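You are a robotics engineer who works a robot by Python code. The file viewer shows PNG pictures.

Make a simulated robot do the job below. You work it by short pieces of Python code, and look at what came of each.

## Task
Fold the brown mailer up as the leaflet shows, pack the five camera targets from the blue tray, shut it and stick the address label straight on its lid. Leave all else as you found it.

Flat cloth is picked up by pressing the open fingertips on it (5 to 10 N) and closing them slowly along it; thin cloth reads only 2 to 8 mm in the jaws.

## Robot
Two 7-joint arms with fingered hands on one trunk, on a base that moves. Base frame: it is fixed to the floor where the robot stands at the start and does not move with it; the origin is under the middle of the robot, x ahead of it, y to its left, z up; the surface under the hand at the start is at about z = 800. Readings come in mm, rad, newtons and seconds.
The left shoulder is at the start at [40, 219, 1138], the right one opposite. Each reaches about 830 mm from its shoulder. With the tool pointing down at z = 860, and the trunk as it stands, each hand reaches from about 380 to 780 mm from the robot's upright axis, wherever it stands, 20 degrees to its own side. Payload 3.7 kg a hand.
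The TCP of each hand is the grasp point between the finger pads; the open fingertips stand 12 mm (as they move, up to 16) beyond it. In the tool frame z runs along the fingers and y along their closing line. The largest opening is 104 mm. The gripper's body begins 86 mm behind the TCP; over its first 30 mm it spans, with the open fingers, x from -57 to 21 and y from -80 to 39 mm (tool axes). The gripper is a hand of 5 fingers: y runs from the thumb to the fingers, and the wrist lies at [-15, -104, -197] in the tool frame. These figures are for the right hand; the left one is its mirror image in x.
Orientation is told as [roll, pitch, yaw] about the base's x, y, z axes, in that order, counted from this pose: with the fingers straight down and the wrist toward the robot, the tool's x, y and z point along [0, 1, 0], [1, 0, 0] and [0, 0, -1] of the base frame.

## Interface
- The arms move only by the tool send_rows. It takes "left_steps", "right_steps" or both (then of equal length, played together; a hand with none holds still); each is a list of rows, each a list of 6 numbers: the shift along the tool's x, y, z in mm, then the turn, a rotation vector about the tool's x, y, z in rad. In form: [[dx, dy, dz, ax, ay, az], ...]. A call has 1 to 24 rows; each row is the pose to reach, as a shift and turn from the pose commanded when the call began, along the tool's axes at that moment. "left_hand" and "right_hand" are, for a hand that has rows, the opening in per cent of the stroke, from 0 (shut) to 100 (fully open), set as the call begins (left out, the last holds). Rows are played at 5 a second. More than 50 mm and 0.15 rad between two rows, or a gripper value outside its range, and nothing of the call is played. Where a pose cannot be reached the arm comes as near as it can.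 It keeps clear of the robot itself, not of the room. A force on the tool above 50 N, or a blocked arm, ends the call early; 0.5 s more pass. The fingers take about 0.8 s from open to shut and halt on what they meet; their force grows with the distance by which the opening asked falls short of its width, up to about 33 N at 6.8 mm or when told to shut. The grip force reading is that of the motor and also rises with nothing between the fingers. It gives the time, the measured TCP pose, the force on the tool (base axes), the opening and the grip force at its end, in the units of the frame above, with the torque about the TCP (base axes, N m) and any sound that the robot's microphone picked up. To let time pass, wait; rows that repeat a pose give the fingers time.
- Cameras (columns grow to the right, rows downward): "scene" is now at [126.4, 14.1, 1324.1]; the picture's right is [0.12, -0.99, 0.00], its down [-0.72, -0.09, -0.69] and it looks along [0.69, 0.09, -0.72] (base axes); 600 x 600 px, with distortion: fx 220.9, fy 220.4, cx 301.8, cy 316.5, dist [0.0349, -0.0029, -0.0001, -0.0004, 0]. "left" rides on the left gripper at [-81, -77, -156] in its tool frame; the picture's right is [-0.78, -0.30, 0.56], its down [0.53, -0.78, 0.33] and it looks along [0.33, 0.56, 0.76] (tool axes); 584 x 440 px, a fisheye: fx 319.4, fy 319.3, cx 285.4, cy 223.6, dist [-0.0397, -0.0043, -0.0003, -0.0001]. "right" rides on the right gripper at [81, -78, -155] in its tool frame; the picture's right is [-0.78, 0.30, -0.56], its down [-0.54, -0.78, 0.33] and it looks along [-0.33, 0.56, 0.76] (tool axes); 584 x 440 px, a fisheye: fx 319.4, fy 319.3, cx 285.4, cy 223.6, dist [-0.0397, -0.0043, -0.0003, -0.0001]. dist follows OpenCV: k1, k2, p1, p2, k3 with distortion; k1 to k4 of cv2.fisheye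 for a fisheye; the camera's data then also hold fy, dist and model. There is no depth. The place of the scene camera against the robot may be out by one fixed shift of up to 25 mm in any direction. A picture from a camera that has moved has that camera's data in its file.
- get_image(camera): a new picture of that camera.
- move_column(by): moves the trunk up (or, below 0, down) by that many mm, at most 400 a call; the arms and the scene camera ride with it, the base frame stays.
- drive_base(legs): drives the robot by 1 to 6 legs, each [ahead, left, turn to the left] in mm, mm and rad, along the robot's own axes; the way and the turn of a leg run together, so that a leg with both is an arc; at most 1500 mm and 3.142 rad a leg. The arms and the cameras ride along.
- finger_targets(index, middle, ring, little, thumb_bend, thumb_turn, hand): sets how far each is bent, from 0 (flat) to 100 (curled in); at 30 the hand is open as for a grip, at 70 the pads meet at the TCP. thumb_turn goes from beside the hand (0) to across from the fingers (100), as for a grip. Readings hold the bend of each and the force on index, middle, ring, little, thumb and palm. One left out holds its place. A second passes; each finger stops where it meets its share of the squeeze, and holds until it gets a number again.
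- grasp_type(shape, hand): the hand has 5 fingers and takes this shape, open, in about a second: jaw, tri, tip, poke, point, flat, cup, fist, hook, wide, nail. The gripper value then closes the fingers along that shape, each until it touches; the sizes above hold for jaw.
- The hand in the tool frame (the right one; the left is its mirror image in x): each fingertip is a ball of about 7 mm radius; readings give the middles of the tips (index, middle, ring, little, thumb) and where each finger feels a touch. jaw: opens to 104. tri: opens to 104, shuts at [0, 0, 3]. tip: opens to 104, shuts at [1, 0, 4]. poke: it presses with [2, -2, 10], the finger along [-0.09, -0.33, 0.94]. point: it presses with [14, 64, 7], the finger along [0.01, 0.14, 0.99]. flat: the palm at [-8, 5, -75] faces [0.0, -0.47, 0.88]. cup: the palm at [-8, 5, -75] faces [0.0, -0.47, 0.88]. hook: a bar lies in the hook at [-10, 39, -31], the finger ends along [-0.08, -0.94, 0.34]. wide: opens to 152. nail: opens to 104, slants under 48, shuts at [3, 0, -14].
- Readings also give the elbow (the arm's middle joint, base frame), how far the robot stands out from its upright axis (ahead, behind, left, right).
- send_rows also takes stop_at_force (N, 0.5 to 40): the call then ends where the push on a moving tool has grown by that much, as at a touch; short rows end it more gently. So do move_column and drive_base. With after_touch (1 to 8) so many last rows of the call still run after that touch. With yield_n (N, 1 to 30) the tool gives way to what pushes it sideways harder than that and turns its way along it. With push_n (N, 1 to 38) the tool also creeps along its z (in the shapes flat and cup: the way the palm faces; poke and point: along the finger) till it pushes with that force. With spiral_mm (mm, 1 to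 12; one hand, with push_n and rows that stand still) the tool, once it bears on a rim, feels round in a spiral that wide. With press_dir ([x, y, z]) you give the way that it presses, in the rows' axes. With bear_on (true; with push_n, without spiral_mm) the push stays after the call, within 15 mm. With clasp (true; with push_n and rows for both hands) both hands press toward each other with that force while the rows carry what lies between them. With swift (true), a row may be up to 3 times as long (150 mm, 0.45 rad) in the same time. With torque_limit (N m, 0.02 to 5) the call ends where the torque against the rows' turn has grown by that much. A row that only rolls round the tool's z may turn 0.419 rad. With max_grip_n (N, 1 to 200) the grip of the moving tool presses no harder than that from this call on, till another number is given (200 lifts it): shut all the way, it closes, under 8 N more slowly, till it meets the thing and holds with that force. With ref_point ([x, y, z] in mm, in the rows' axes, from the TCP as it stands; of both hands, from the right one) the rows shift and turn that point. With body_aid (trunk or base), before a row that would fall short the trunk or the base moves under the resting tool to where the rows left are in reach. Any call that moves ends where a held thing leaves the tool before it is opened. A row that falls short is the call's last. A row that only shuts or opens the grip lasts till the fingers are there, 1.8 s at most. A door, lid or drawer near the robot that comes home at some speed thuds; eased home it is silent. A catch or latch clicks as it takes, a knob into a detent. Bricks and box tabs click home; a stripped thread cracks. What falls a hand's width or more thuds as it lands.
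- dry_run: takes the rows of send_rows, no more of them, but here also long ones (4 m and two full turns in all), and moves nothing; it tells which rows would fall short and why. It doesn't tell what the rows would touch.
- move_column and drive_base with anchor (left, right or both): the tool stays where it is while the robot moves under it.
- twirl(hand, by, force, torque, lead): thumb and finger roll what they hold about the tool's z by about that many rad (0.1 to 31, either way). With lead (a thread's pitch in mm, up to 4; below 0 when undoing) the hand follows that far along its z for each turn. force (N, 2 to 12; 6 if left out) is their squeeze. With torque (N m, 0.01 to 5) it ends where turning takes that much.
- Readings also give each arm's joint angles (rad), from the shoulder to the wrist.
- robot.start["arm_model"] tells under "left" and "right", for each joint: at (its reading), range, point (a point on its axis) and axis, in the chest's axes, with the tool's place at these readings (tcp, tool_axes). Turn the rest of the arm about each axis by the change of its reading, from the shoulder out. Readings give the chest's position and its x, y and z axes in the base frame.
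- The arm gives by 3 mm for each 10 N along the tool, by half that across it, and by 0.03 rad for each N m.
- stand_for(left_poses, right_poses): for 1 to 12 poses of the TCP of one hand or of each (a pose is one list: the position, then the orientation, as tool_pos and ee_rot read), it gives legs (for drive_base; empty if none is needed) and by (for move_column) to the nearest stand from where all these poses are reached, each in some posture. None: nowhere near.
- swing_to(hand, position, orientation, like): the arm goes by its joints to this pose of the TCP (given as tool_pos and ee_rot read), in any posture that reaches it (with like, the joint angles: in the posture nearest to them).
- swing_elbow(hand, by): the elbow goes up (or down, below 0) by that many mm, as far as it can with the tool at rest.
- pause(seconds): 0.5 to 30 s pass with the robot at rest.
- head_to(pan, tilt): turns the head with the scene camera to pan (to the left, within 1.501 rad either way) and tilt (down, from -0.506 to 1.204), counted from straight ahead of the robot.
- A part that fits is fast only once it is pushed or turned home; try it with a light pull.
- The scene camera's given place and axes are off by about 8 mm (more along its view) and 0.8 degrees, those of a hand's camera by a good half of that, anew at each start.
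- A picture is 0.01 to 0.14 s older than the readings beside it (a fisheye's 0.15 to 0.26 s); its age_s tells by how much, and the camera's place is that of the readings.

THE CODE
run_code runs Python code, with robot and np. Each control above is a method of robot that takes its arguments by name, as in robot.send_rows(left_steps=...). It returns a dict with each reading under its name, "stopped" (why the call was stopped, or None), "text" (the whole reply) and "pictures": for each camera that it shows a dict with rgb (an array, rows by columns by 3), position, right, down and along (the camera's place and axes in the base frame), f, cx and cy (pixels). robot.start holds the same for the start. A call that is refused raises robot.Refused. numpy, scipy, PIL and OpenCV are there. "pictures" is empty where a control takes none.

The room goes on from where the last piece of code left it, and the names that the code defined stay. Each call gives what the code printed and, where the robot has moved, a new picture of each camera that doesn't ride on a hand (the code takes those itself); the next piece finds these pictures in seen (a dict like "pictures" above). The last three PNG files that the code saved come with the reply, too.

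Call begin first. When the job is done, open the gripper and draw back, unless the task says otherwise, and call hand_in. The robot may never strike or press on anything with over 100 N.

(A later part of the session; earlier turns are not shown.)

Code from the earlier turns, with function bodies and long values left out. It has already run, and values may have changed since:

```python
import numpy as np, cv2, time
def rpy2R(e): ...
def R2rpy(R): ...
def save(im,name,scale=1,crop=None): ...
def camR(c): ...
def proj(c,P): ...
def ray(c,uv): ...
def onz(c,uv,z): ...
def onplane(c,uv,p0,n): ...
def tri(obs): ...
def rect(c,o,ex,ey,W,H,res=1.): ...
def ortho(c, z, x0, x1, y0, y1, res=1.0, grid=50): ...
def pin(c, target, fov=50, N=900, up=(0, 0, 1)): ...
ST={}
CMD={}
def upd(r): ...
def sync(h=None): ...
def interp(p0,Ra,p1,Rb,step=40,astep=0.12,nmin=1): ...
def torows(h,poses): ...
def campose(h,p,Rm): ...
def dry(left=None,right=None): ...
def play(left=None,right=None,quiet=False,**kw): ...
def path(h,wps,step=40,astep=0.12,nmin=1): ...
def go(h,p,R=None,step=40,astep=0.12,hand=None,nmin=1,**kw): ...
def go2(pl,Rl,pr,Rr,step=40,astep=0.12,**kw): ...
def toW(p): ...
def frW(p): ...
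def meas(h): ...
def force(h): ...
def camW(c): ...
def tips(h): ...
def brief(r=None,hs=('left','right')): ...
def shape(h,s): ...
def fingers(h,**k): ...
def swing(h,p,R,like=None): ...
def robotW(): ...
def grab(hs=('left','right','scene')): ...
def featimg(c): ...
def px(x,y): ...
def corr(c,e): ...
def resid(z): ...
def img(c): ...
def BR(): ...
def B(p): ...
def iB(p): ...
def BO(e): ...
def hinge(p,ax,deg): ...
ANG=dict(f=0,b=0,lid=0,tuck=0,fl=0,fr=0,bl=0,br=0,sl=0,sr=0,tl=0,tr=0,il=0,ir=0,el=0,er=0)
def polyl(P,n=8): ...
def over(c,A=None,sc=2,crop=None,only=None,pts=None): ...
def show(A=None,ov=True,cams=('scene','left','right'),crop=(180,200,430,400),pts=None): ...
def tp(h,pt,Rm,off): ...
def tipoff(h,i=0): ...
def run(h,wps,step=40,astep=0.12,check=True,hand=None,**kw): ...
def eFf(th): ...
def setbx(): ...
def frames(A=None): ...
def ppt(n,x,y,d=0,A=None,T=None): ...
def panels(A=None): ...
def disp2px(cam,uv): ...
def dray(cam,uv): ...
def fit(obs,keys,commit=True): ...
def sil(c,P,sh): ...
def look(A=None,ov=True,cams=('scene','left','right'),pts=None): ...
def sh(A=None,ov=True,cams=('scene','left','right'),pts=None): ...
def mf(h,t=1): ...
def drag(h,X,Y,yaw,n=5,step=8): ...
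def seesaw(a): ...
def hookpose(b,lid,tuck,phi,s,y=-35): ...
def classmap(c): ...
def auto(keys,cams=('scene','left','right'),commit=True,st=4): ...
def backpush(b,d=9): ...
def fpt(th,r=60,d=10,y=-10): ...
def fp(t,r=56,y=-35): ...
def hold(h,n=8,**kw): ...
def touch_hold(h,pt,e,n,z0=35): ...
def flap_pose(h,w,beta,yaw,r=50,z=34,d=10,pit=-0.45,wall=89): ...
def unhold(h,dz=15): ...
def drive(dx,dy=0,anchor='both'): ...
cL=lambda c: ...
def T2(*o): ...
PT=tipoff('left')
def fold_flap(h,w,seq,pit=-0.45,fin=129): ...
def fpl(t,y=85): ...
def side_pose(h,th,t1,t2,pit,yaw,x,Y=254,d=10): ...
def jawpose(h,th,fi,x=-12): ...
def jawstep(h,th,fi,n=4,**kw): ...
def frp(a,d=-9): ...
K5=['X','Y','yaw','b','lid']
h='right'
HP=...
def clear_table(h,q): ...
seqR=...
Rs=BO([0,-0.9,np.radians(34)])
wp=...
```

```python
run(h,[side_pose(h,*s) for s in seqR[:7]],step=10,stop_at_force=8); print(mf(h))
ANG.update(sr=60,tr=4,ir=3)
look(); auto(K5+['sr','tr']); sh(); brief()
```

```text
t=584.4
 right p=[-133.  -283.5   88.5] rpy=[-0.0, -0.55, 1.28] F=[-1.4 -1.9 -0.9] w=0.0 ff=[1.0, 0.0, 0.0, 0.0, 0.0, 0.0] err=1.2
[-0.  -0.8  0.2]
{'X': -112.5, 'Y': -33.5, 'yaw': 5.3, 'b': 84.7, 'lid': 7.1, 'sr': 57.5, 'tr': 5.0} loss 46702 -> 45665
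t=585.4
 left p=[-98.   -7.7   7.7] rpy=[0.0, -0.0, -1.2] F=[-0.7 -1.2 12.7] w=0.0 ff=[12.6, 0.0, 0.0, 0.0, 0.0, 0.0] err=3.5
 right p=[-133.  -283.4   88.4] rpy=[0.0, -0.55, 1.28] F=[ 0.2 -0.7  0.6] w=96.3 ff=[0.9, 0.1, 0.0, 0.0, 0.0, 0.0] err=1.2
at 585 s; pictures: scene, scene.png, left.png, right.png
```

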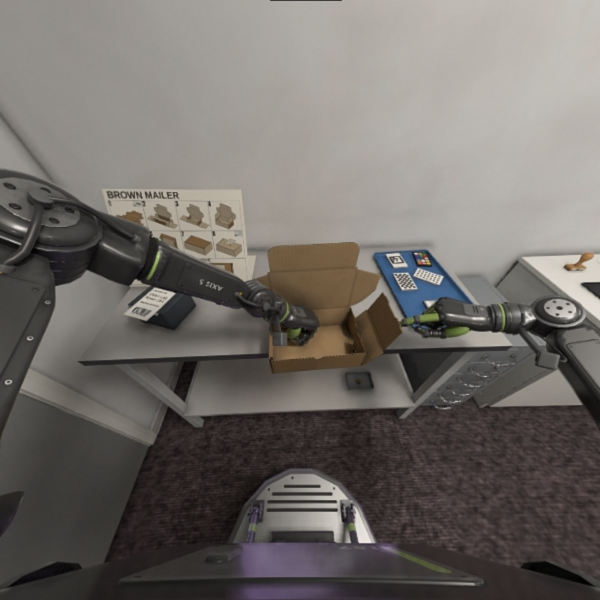

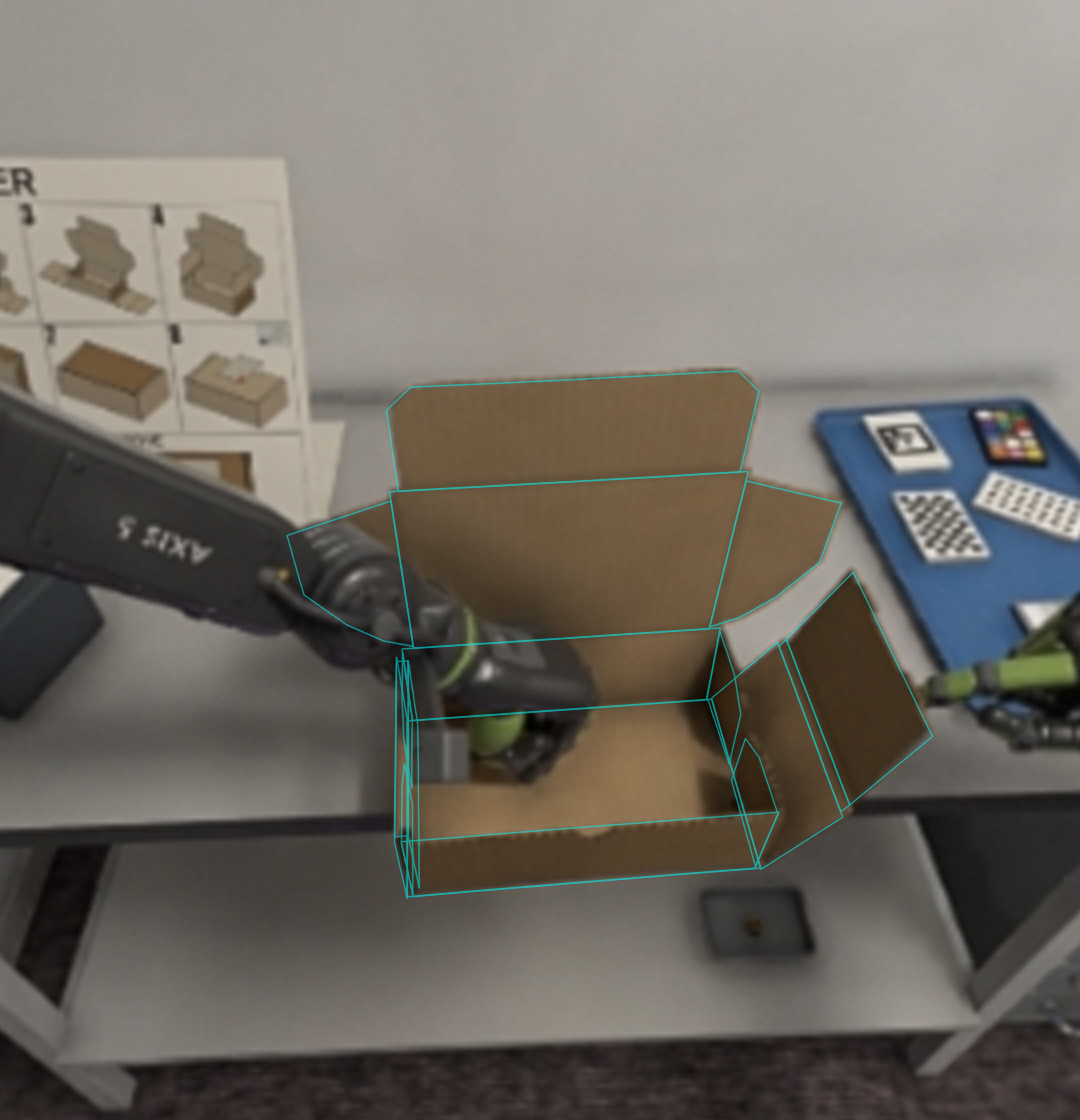

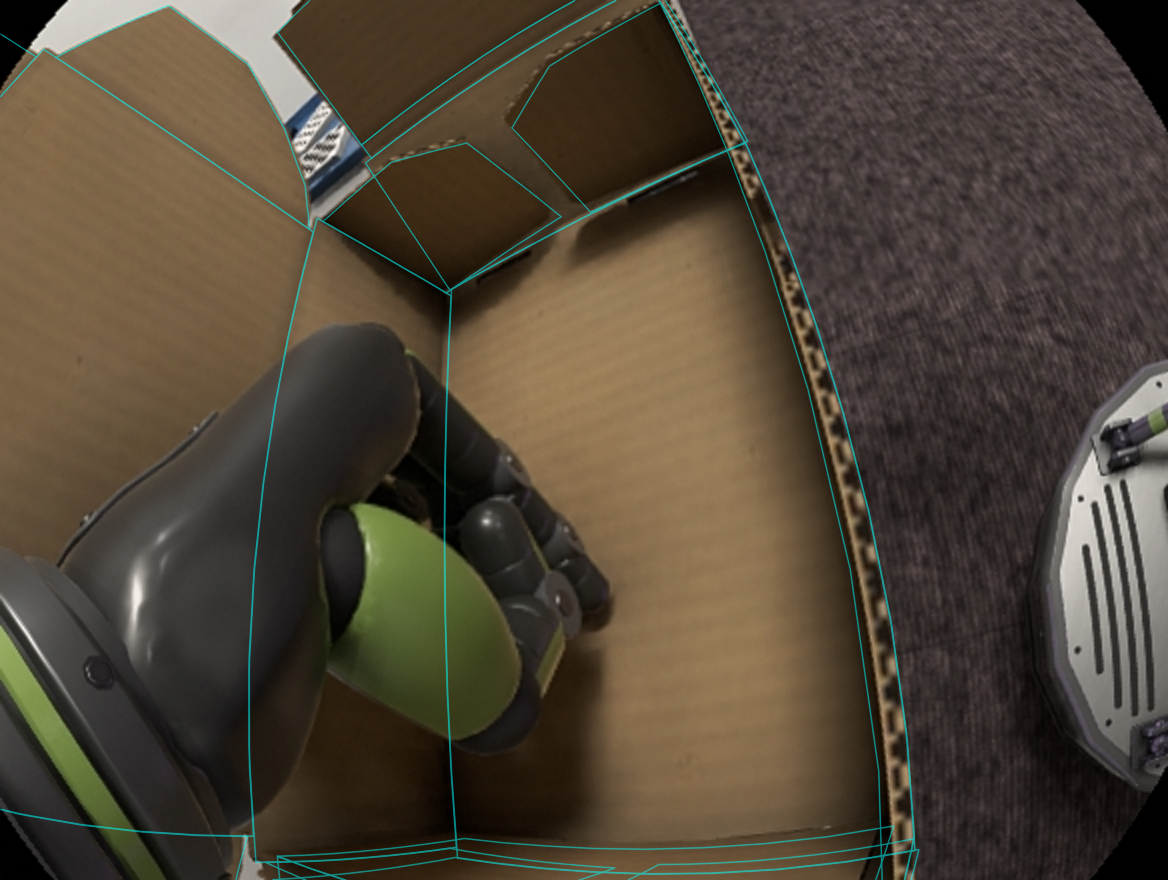

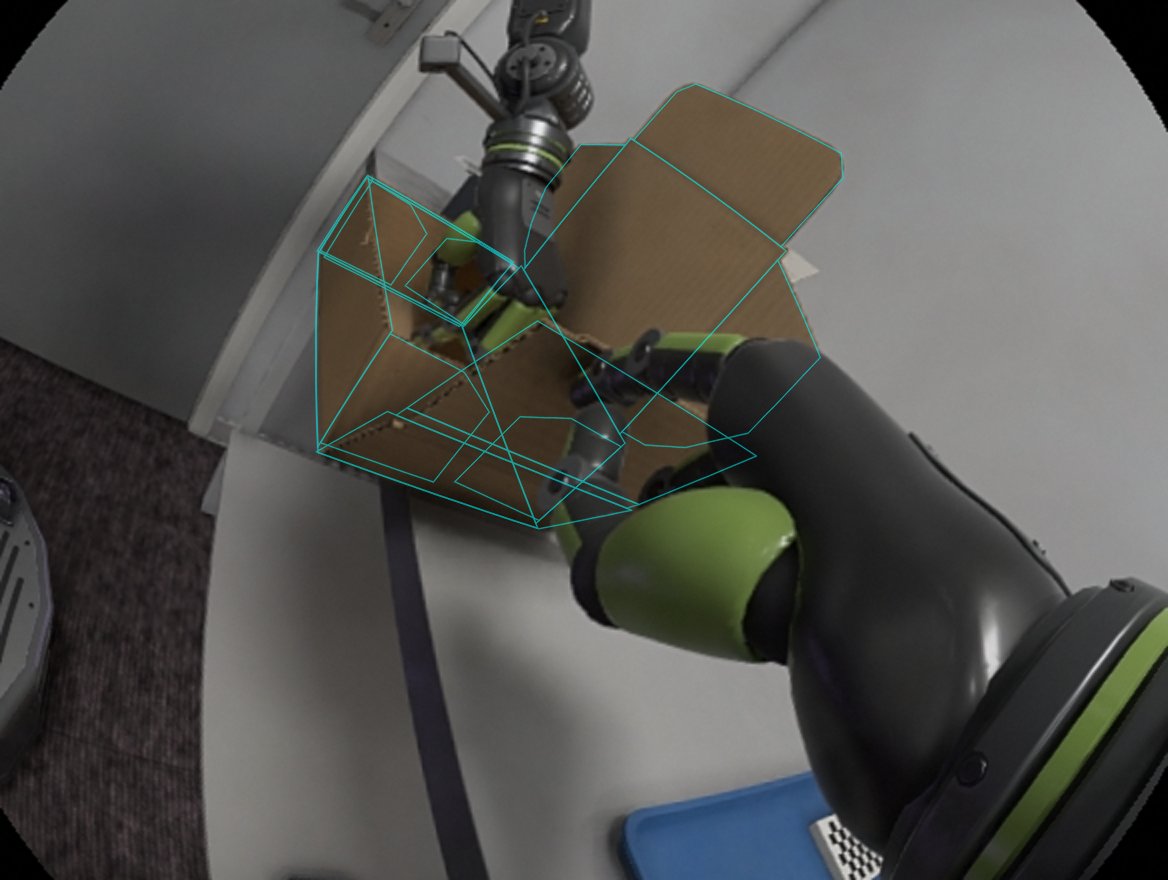

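```python
sync('left'); play(left=[CMD['left']]*2)
ANG.update(b=86.5,lid=4.5)
run(h,[side_pose(h,*s) for s in seqR[7:11]],step=8,stop_at_force=8); print(mf(h))
ANG.update(sr=91,tr=18,ir=6)
look(); auto(K5+['sr','tr']); sh(); brief()
```

```text
t=586.2
 left p=[-98.1  -7.6   7.7] rpy=[0.0, -0.0, -1.2] F=[-2.1 -0.3 11.1] w=0.0 ff=[11.8, 0.0, 0.0, 0.1, 0.0, 0.0] err=0.1
t=590.8
 right p=[-112.  -191.2  110.6] rpy=[-0.0, -0.45, 1.45] F=[-1.  -1.7  0.3] w=96.3 ff=[1.5, 0.0, 0.0, 0.0, 0.0, 0.0] err=0.7
[-0.5 -1.6  0.1]
{'X': -112.5, 'Y': -34.0, 'yaw': 5.5, 'b': 84.5, 'lid': 7.3, 'sr': 87.0, 'tr': 20.0} loss 44318 -> 43875
t=591.8
 left p=[-98.   -7.5   7.7] rpy=[0.0, -0.0, -1.2] F=[ 0.2 -0.7 12.4] w=0.0 ff=[12.5, 0.0, 0.0, 0.1, 0.0, 0.0] err=0.1
 right p=[-111.6 -191.5  110.5] rpy=[-0.01, -0.45, 1.45] F=[-0.4 -2.   0.6] w=96.3 ff=[1.3, 0.1, 0.0, 0.0, 0.1, 0.1] err=1.2
at 592 s; pictures: scene, scene.png, left.png, right.png
```

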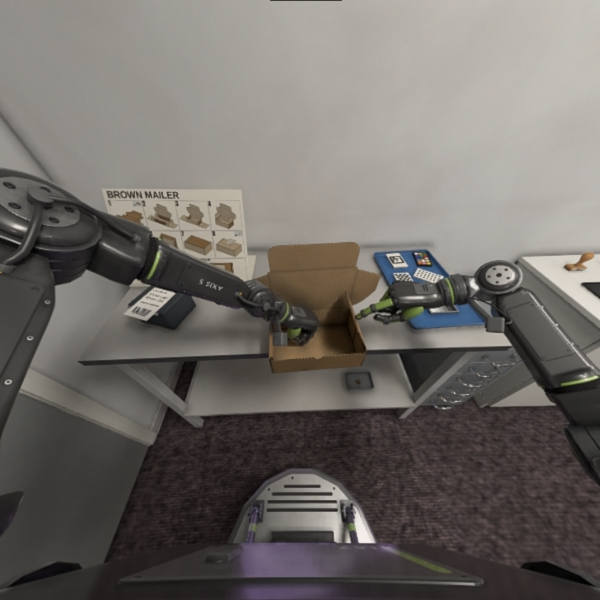

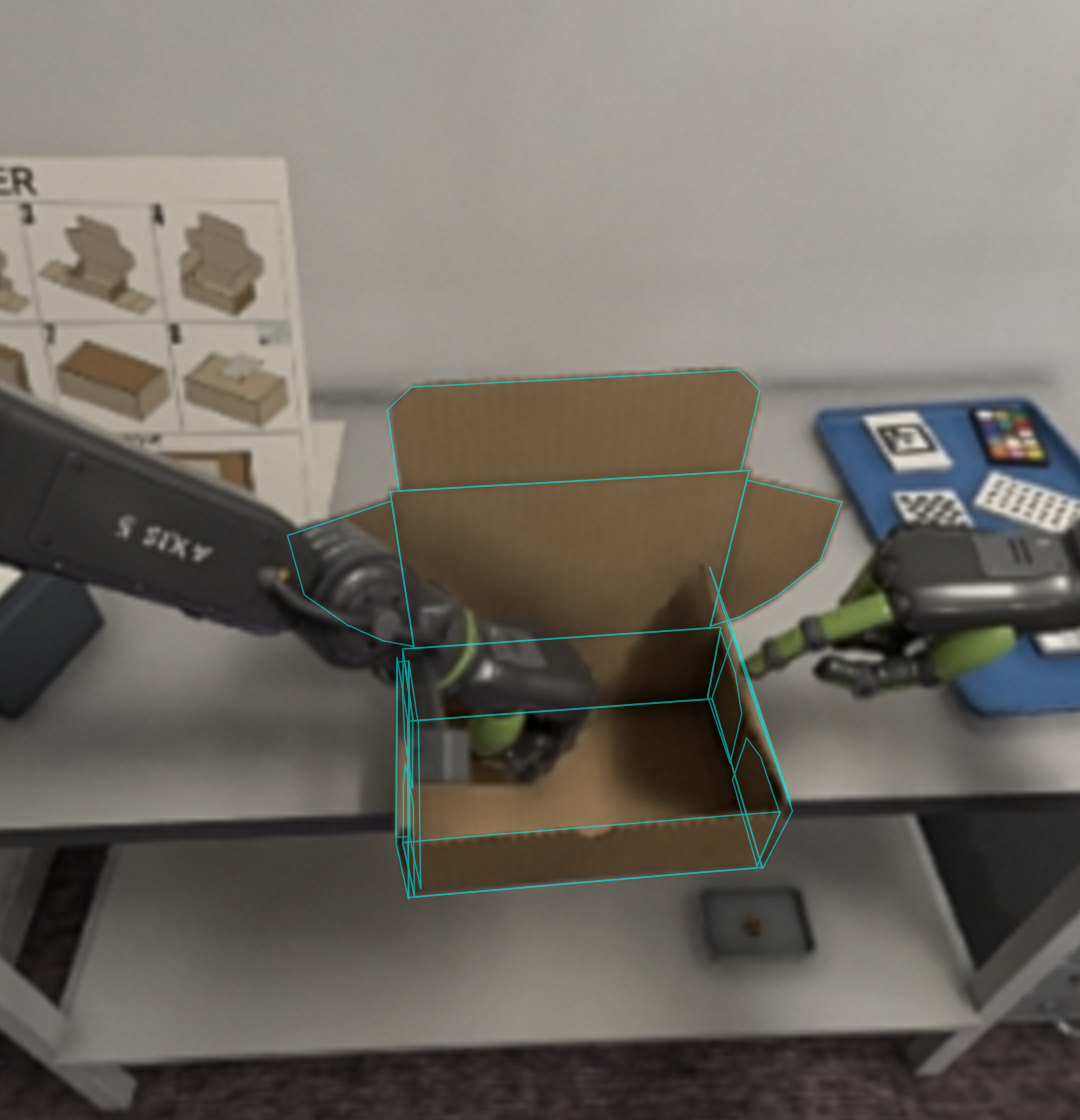

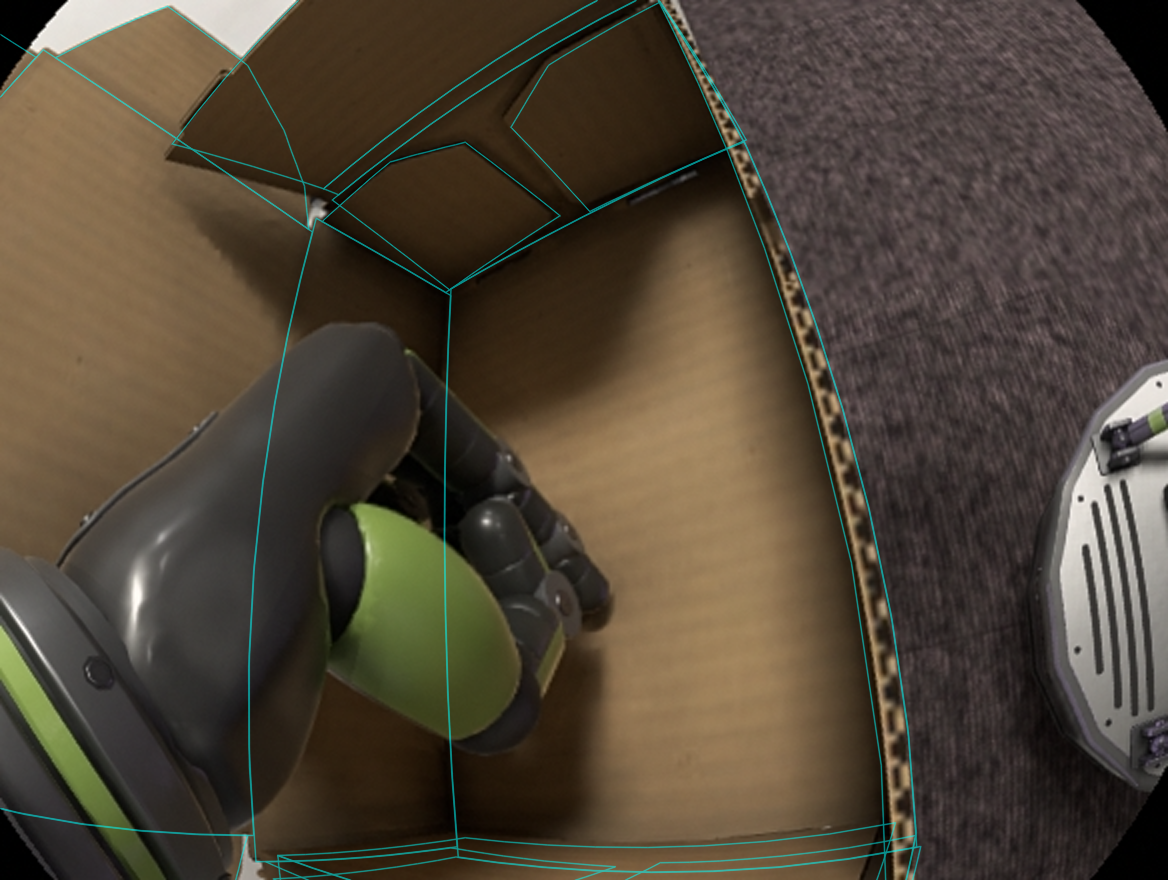

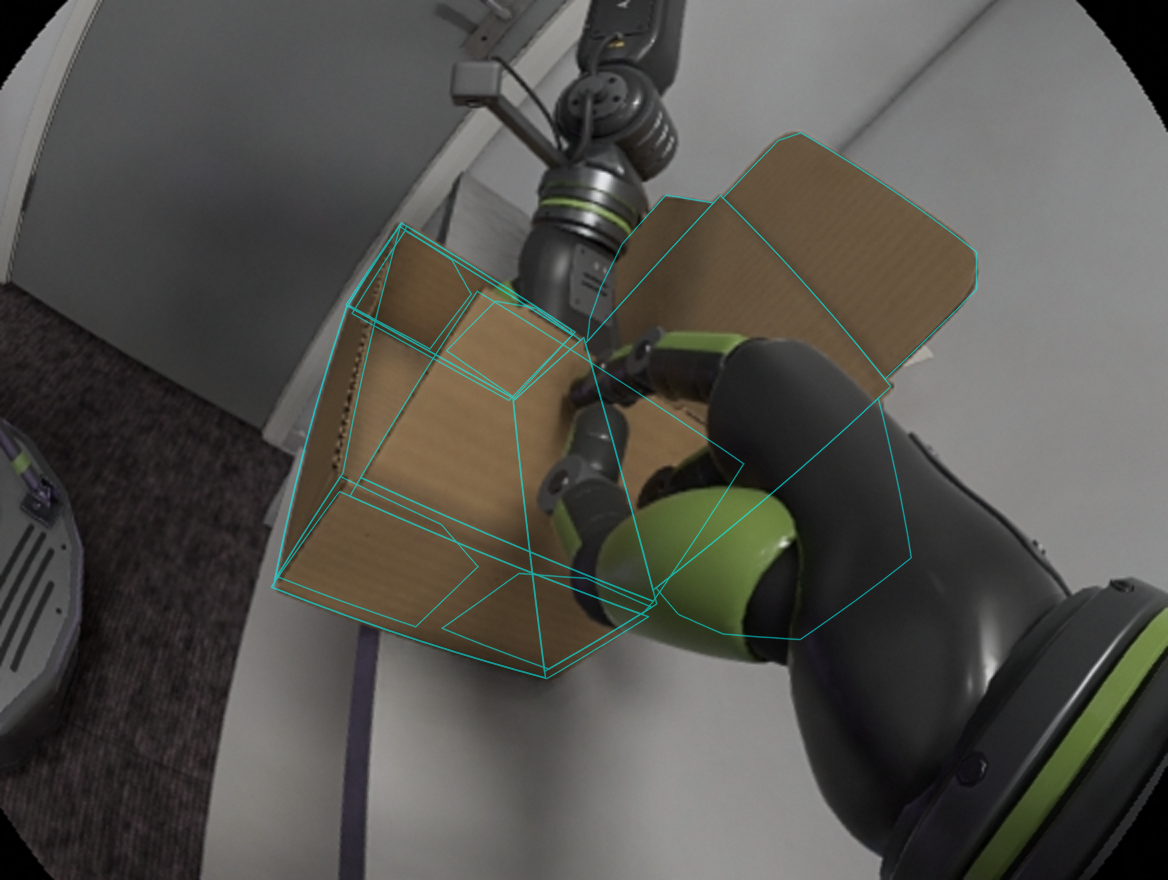

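```python
ANG.update(b=86.5,lid=4.5)
run(h,[side_pose(h,*s) for s in seqR[11:]],step=6,stop_at_force=8); print(mf(h))
ANG.update(sr=90,tr=70,ir=42)
look(); sh(); brief()
```

```text
t=595.5
 right p=[-109.4 -151.2   60.2] rpy=[-0.0, -0.1, 1.53] F=[-0.6  1.   0.9] w=96.3 ff=[1.5, 0.0, 0.0, 0.0, 0.0, 0.0] err=1.4
[-0.3  0.4  1.2]
t=596.5
 left p=[-98.3  -7.    8.1] rpy=[0.0, -0.0, -1.2] F=[-1.2  0.  14.6] w=0.0 ff=[13.8, 0.0, 0.0, 0.1, 0.0, 0.0] err=0.8
 right p=[-108.4 -150.1   59.4] rpy=[-0.0, -0.1, 1.53] F=[-0.1  0.1  1.2] w=0.0 ff=[1.2, 0.0, 0.0, 0.1, 0.1, 0.1] err=1.0
at 597 s; pictures: scene, scene.png, left.png, right.png
```

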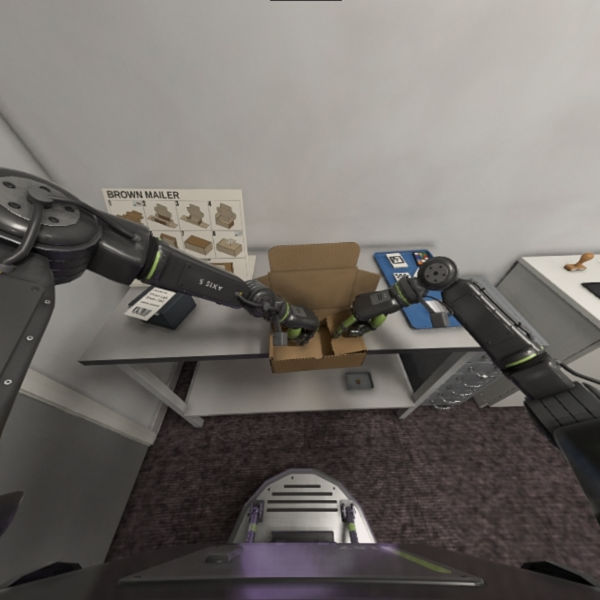

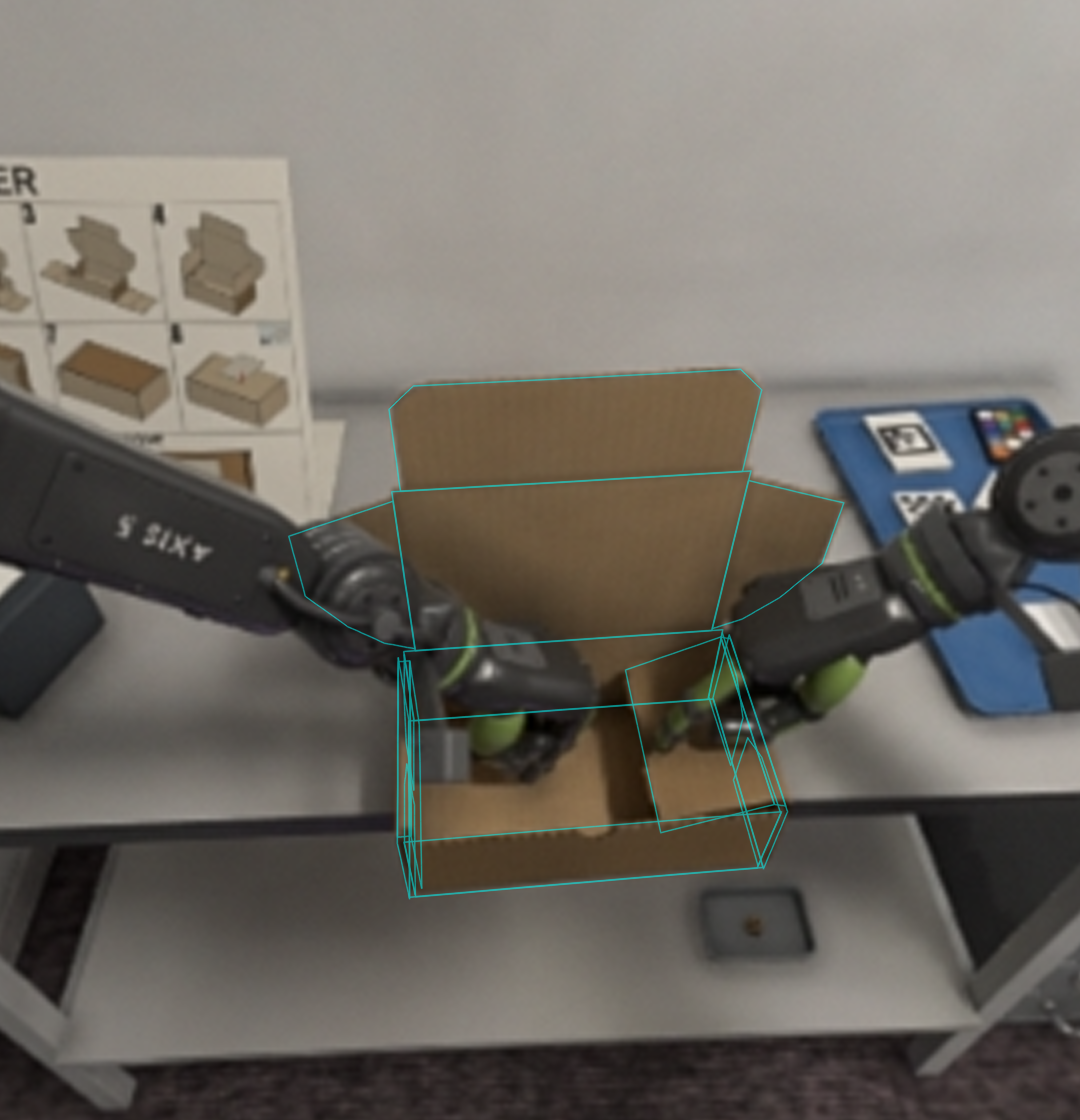

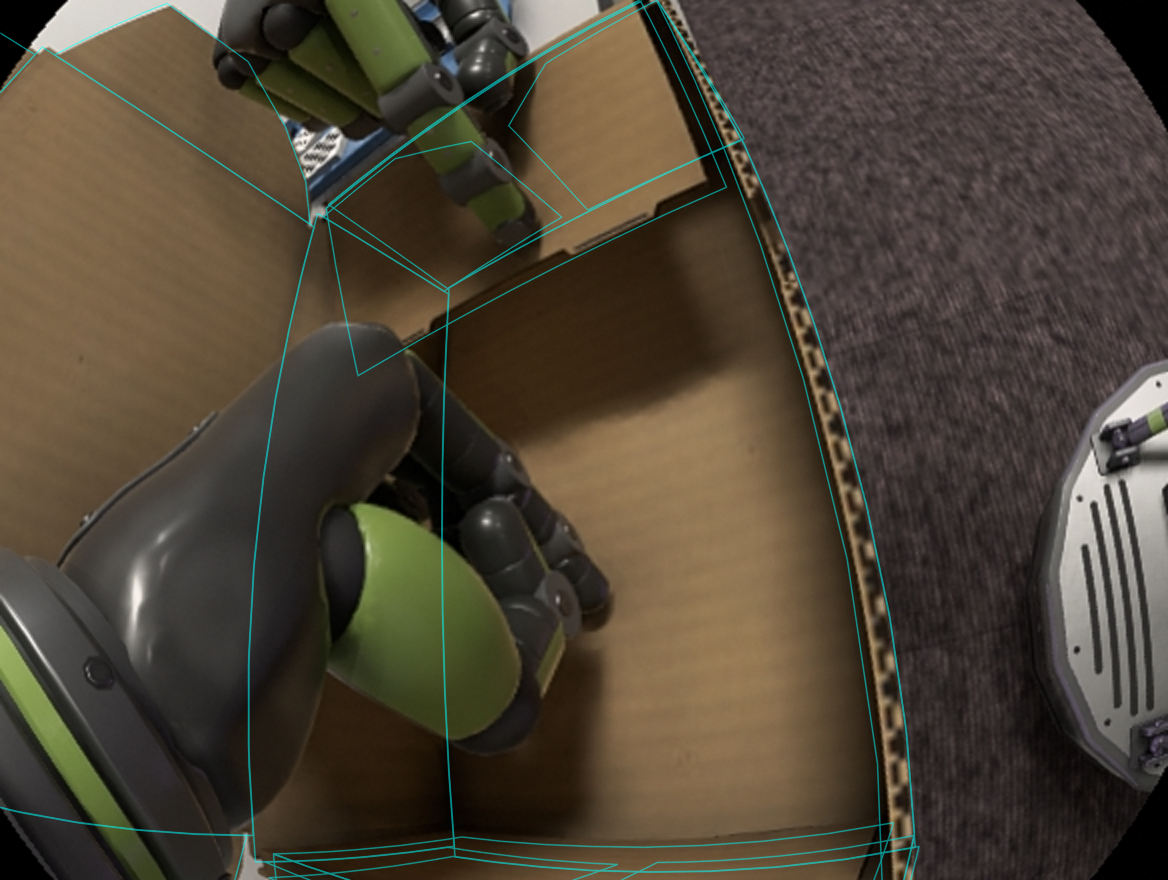

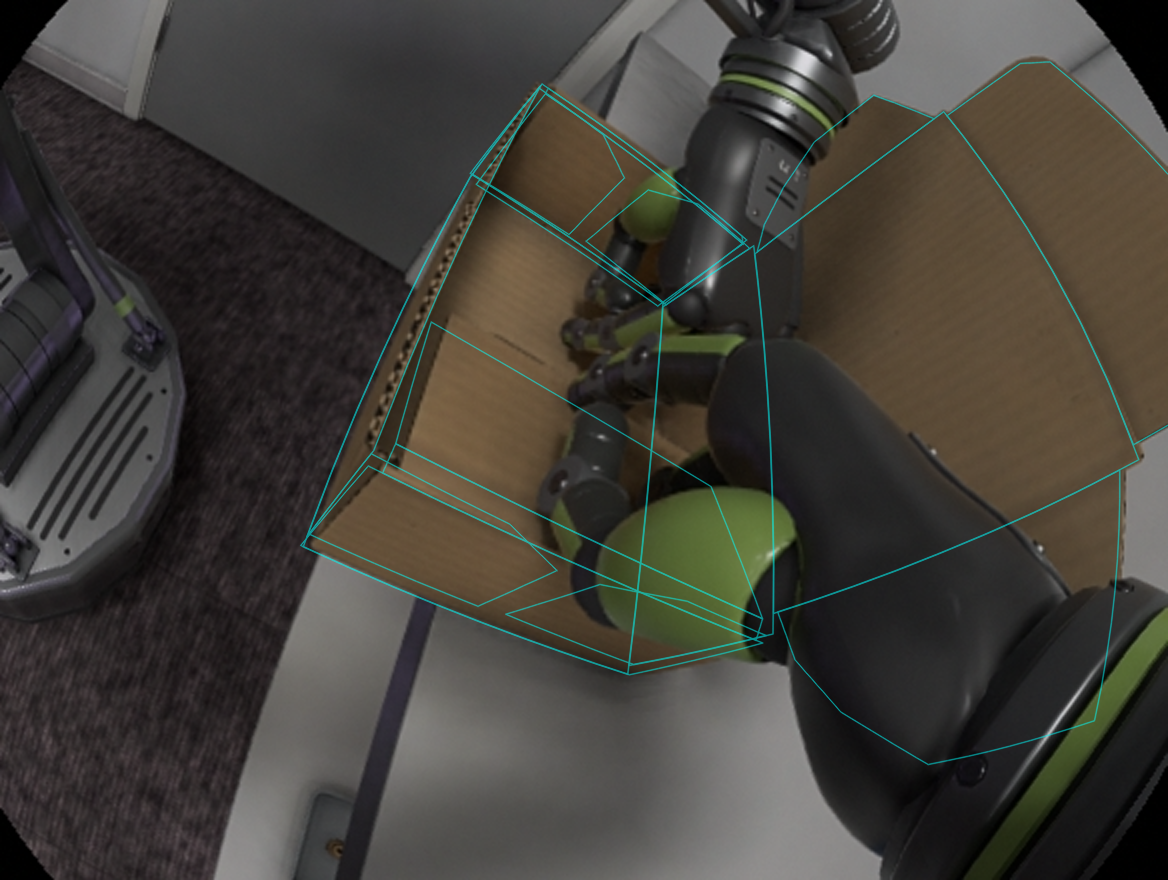

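```python
run(h,[side_pose(h,*s) for s in ((88,58,27,-0.2,82,-12),(80,45,20,-0.3,80,-12),(70,35,12,-0.35,80,-12),(58,25,8,-0.4,80,-12))],step=12,quiet=True)
run(h,[(CMD[h][0]+BR()@[0,-70,40],None)],quiet=True)
unhold('left',12)
shape('left','poke'); sync('left')
shape('right','jaw'); sync('right')
ANG.update(sr=64,tr=42,ir=24)
look(); auto(K5+['sr','tr']); sh(); brief()
```

```text
{'X': -112.0, 'Y': -36.0, 'yaw': 5.7, 'b': 85.2, 'lid': 6.2, 'sr': 66.0, 'tr': 42.5} loss 44817 -> 44531
t=603.4
 left p=[-100.4   -7.1   14.4] rpy=[0.0, -0.0, -1.2] F=[ 0.2 -0.3  0.2] w=0.0 ff=[0.1, 0.0, 0.0, 0.0, 0.1, 0.1] err=0.6
 right p=[ -93.4 -328.5  145.3] rpy=[-0.0, -0.4, 1.49] F=[ 0.2 -0.6 -0.5] w=96.4 ff=[0.0, 0.1, 0.1, 0.1, 0.0, 0.0] err=0.0
at 604 s; pictures: scene, scene.png, left.png, right.png
```

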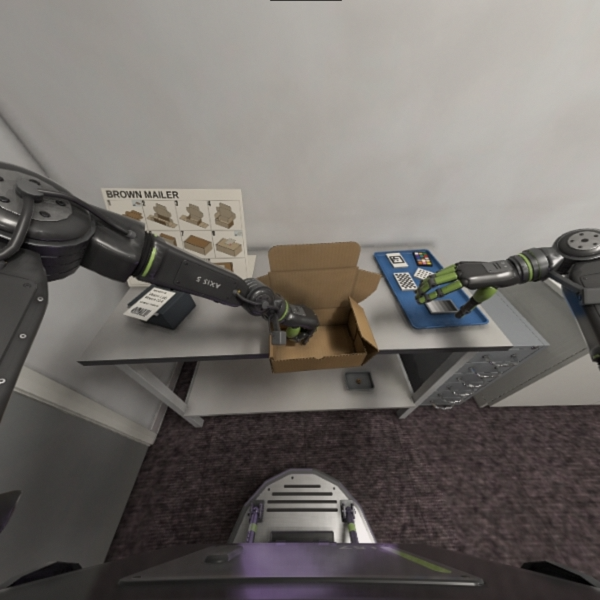

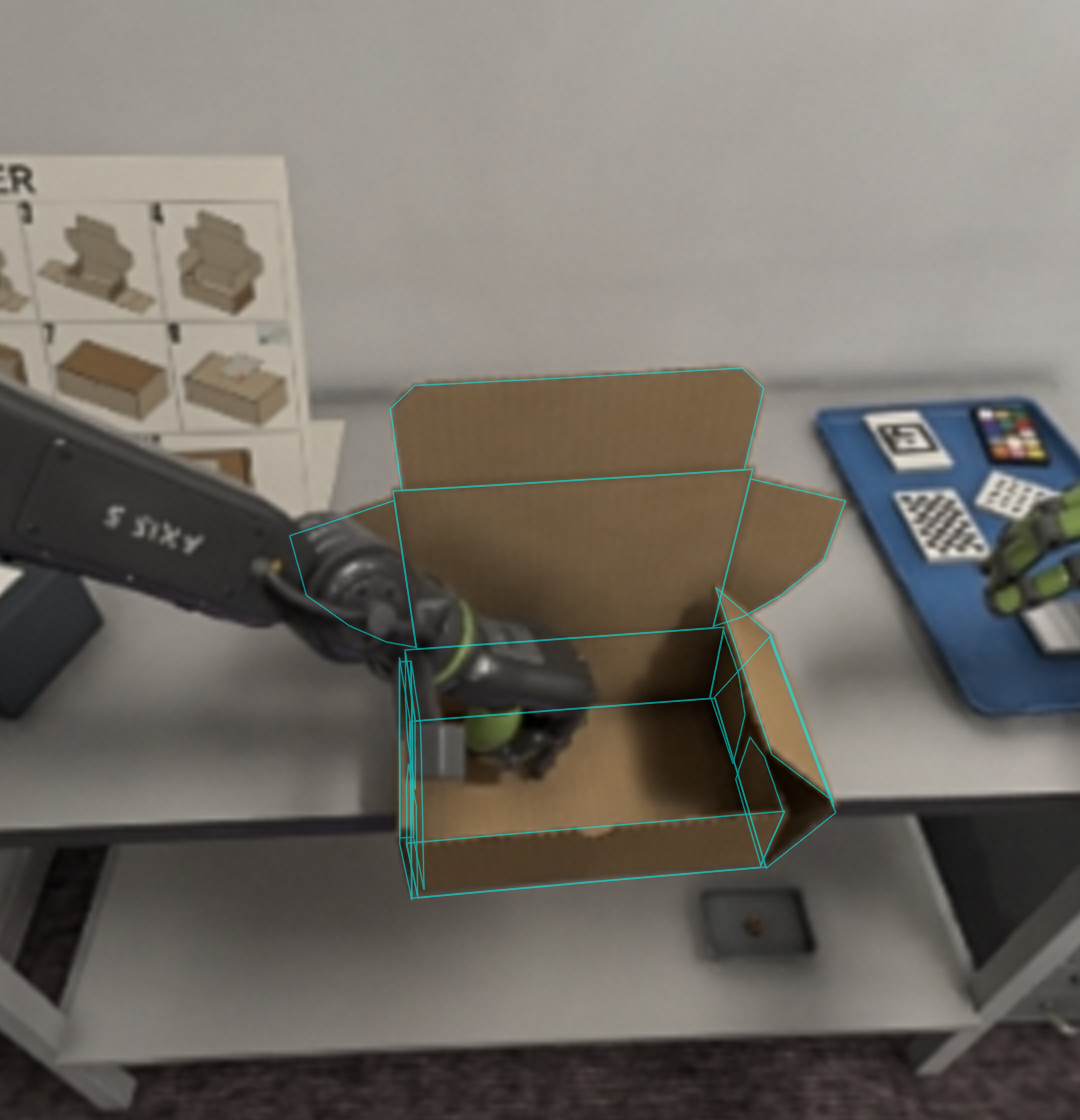

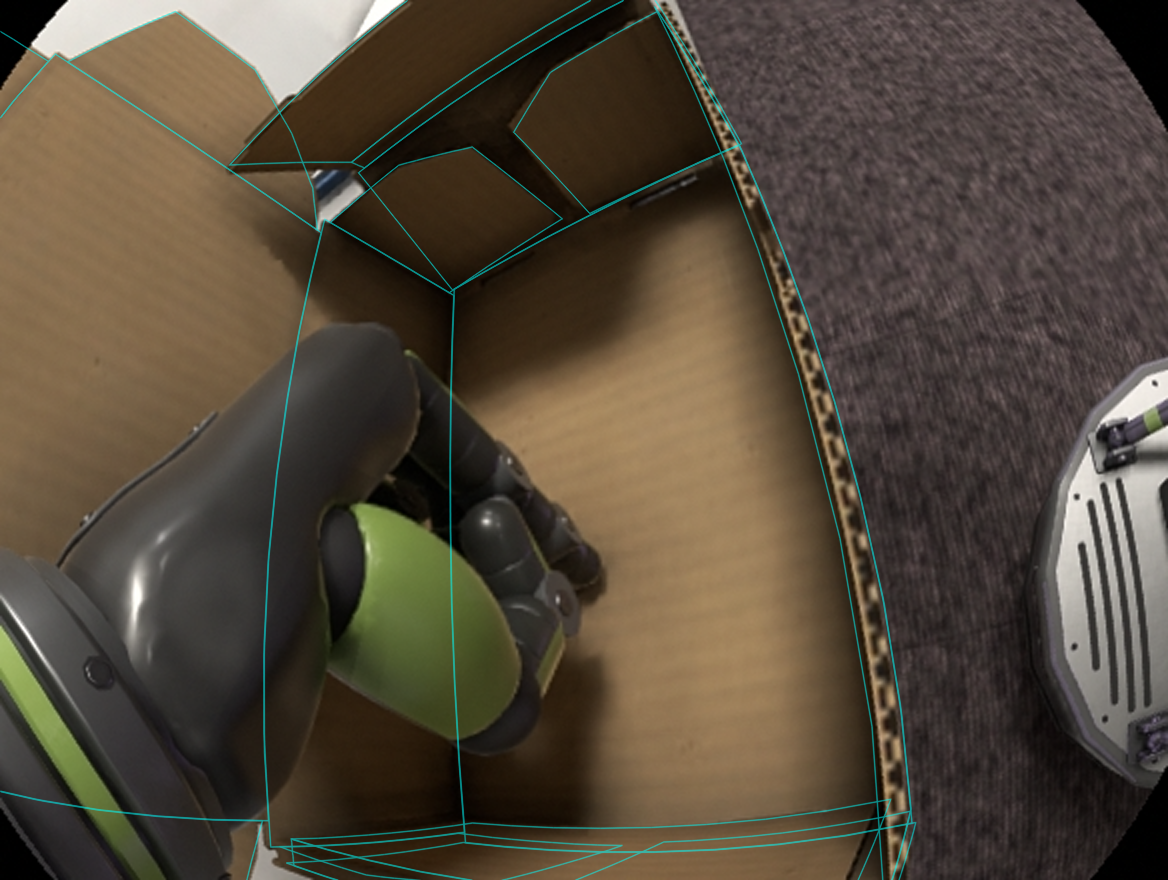

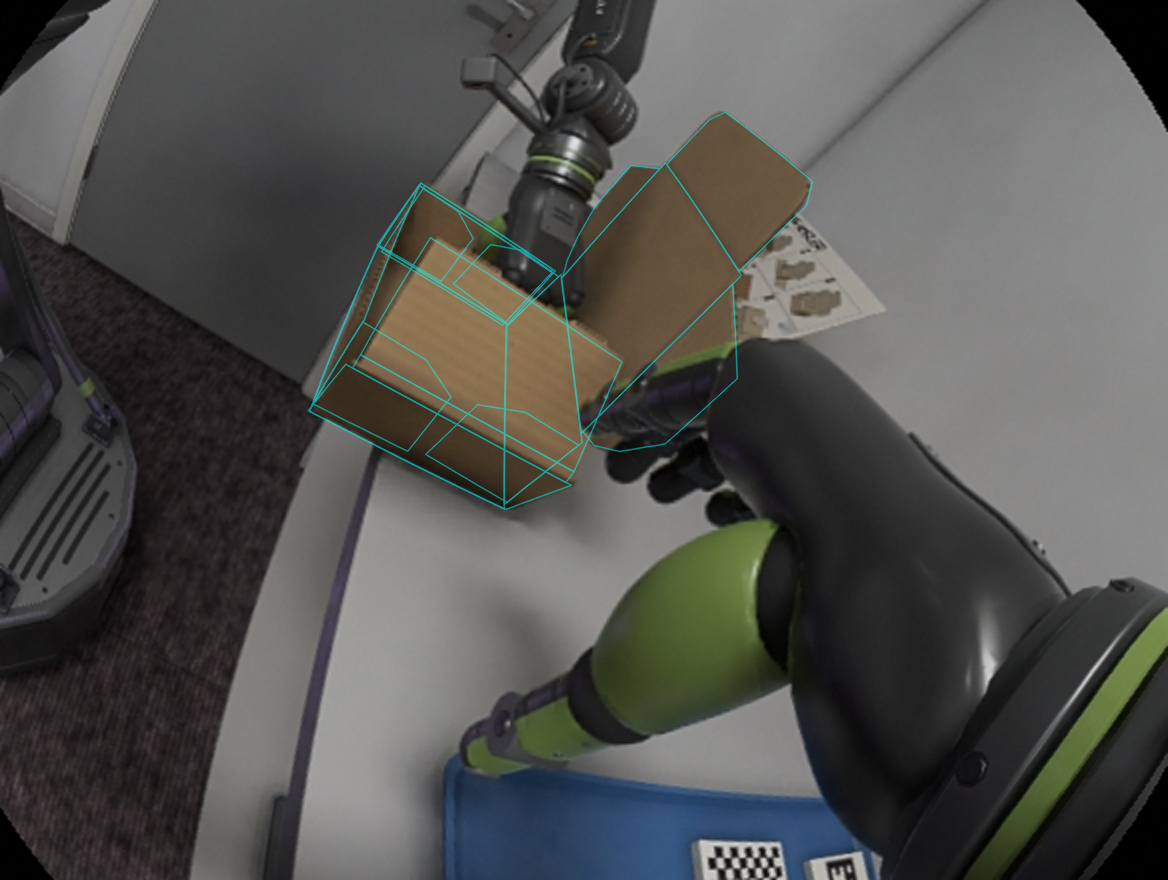

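```python
ANG.update(b=86.5,lid=4.5)
sync('left'); go('left',CMD['left'][0]+[0,0,10],quiet=True)
touch_hold('left',(16,46),[0,0,-1.3],13,z0=25)
sync('left'); play(left=[CMD['left']]*2)
q,o=jawpose(h,(170,52),(85,136))
run(h,[(q[0]+BR()@[0,-60,40],q[1])],hand=100,quiet=True)
run(h,[q],step=12,stop_at_force=5)
look(); auto(K5); sh(); brief(); print(iB(tips(h)))
```

```text
STOPPED: stopped in row 4 (left hand): the force on the tool changed by as much as was asked; the commanded pose now lies on the row's line, as far along as the tool got
t=608.1
 left p=[-98.9   7.9  12.7] rpy=[0.0, -0.01, -1.2] F=[-0.   0.3 14.2] w=0.0 ff=[14.2, 0.1, 0.1, 0.0, 0.1, 0.1] err=0.0
t=608.8
 left p=[-99.2   8.4  13. ] rpy=[0.0, -0.01, -1.2] F=[ 1.2 -0.4 14.1] w=0.0 ff=[14.6, 0.0, 0.0, 0.0, 0.0, 0.0] err=0.6
t=613.4
 right p=[-109.8 -165.7   95.5] rpy=[-0.0, -0.78, 1.67] F=[ 0.1 -0.3  0.2] w=98.3 ff=[0.0, 0.0, 0.0, 0.0, 0.0, 0.0] err=1.5
{'X': -117.5, 'Y': -32.0, 'yaw': 5.7, 'b': 84.3, 'lid': 5.7} loss 45244 -> 39867
t=613.4
 left p=[-98.9   8.1  10.4] rpy=[0.0, -0.01, -1.2] F=[ 1.9 -2.4  8. ] w=0.0 ff=[7.6, 0.0, 0.1, 0.6, 0.1, 0.3] err=2.3
 right p=[-109.8 -165.7   95.5] rpy=[-0.0, -0.78, 1.67] F=[ 0.1 -0.3  0.2] w=98.3 ff=[0.0, 0.0, 0.0, 0.0, 0.0, 0.0] err=1.5
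[[ -10.8  -90.7  133.7]
 [   5.7  -88.7  134. ]
 [  22.3  -90.8  136.2]
 [  37.6 -107.2  149.6]
 [  -5.6 -173.9   53.5]]
at 613 s; pictures: scene, scene.png, left.png, right.png
```

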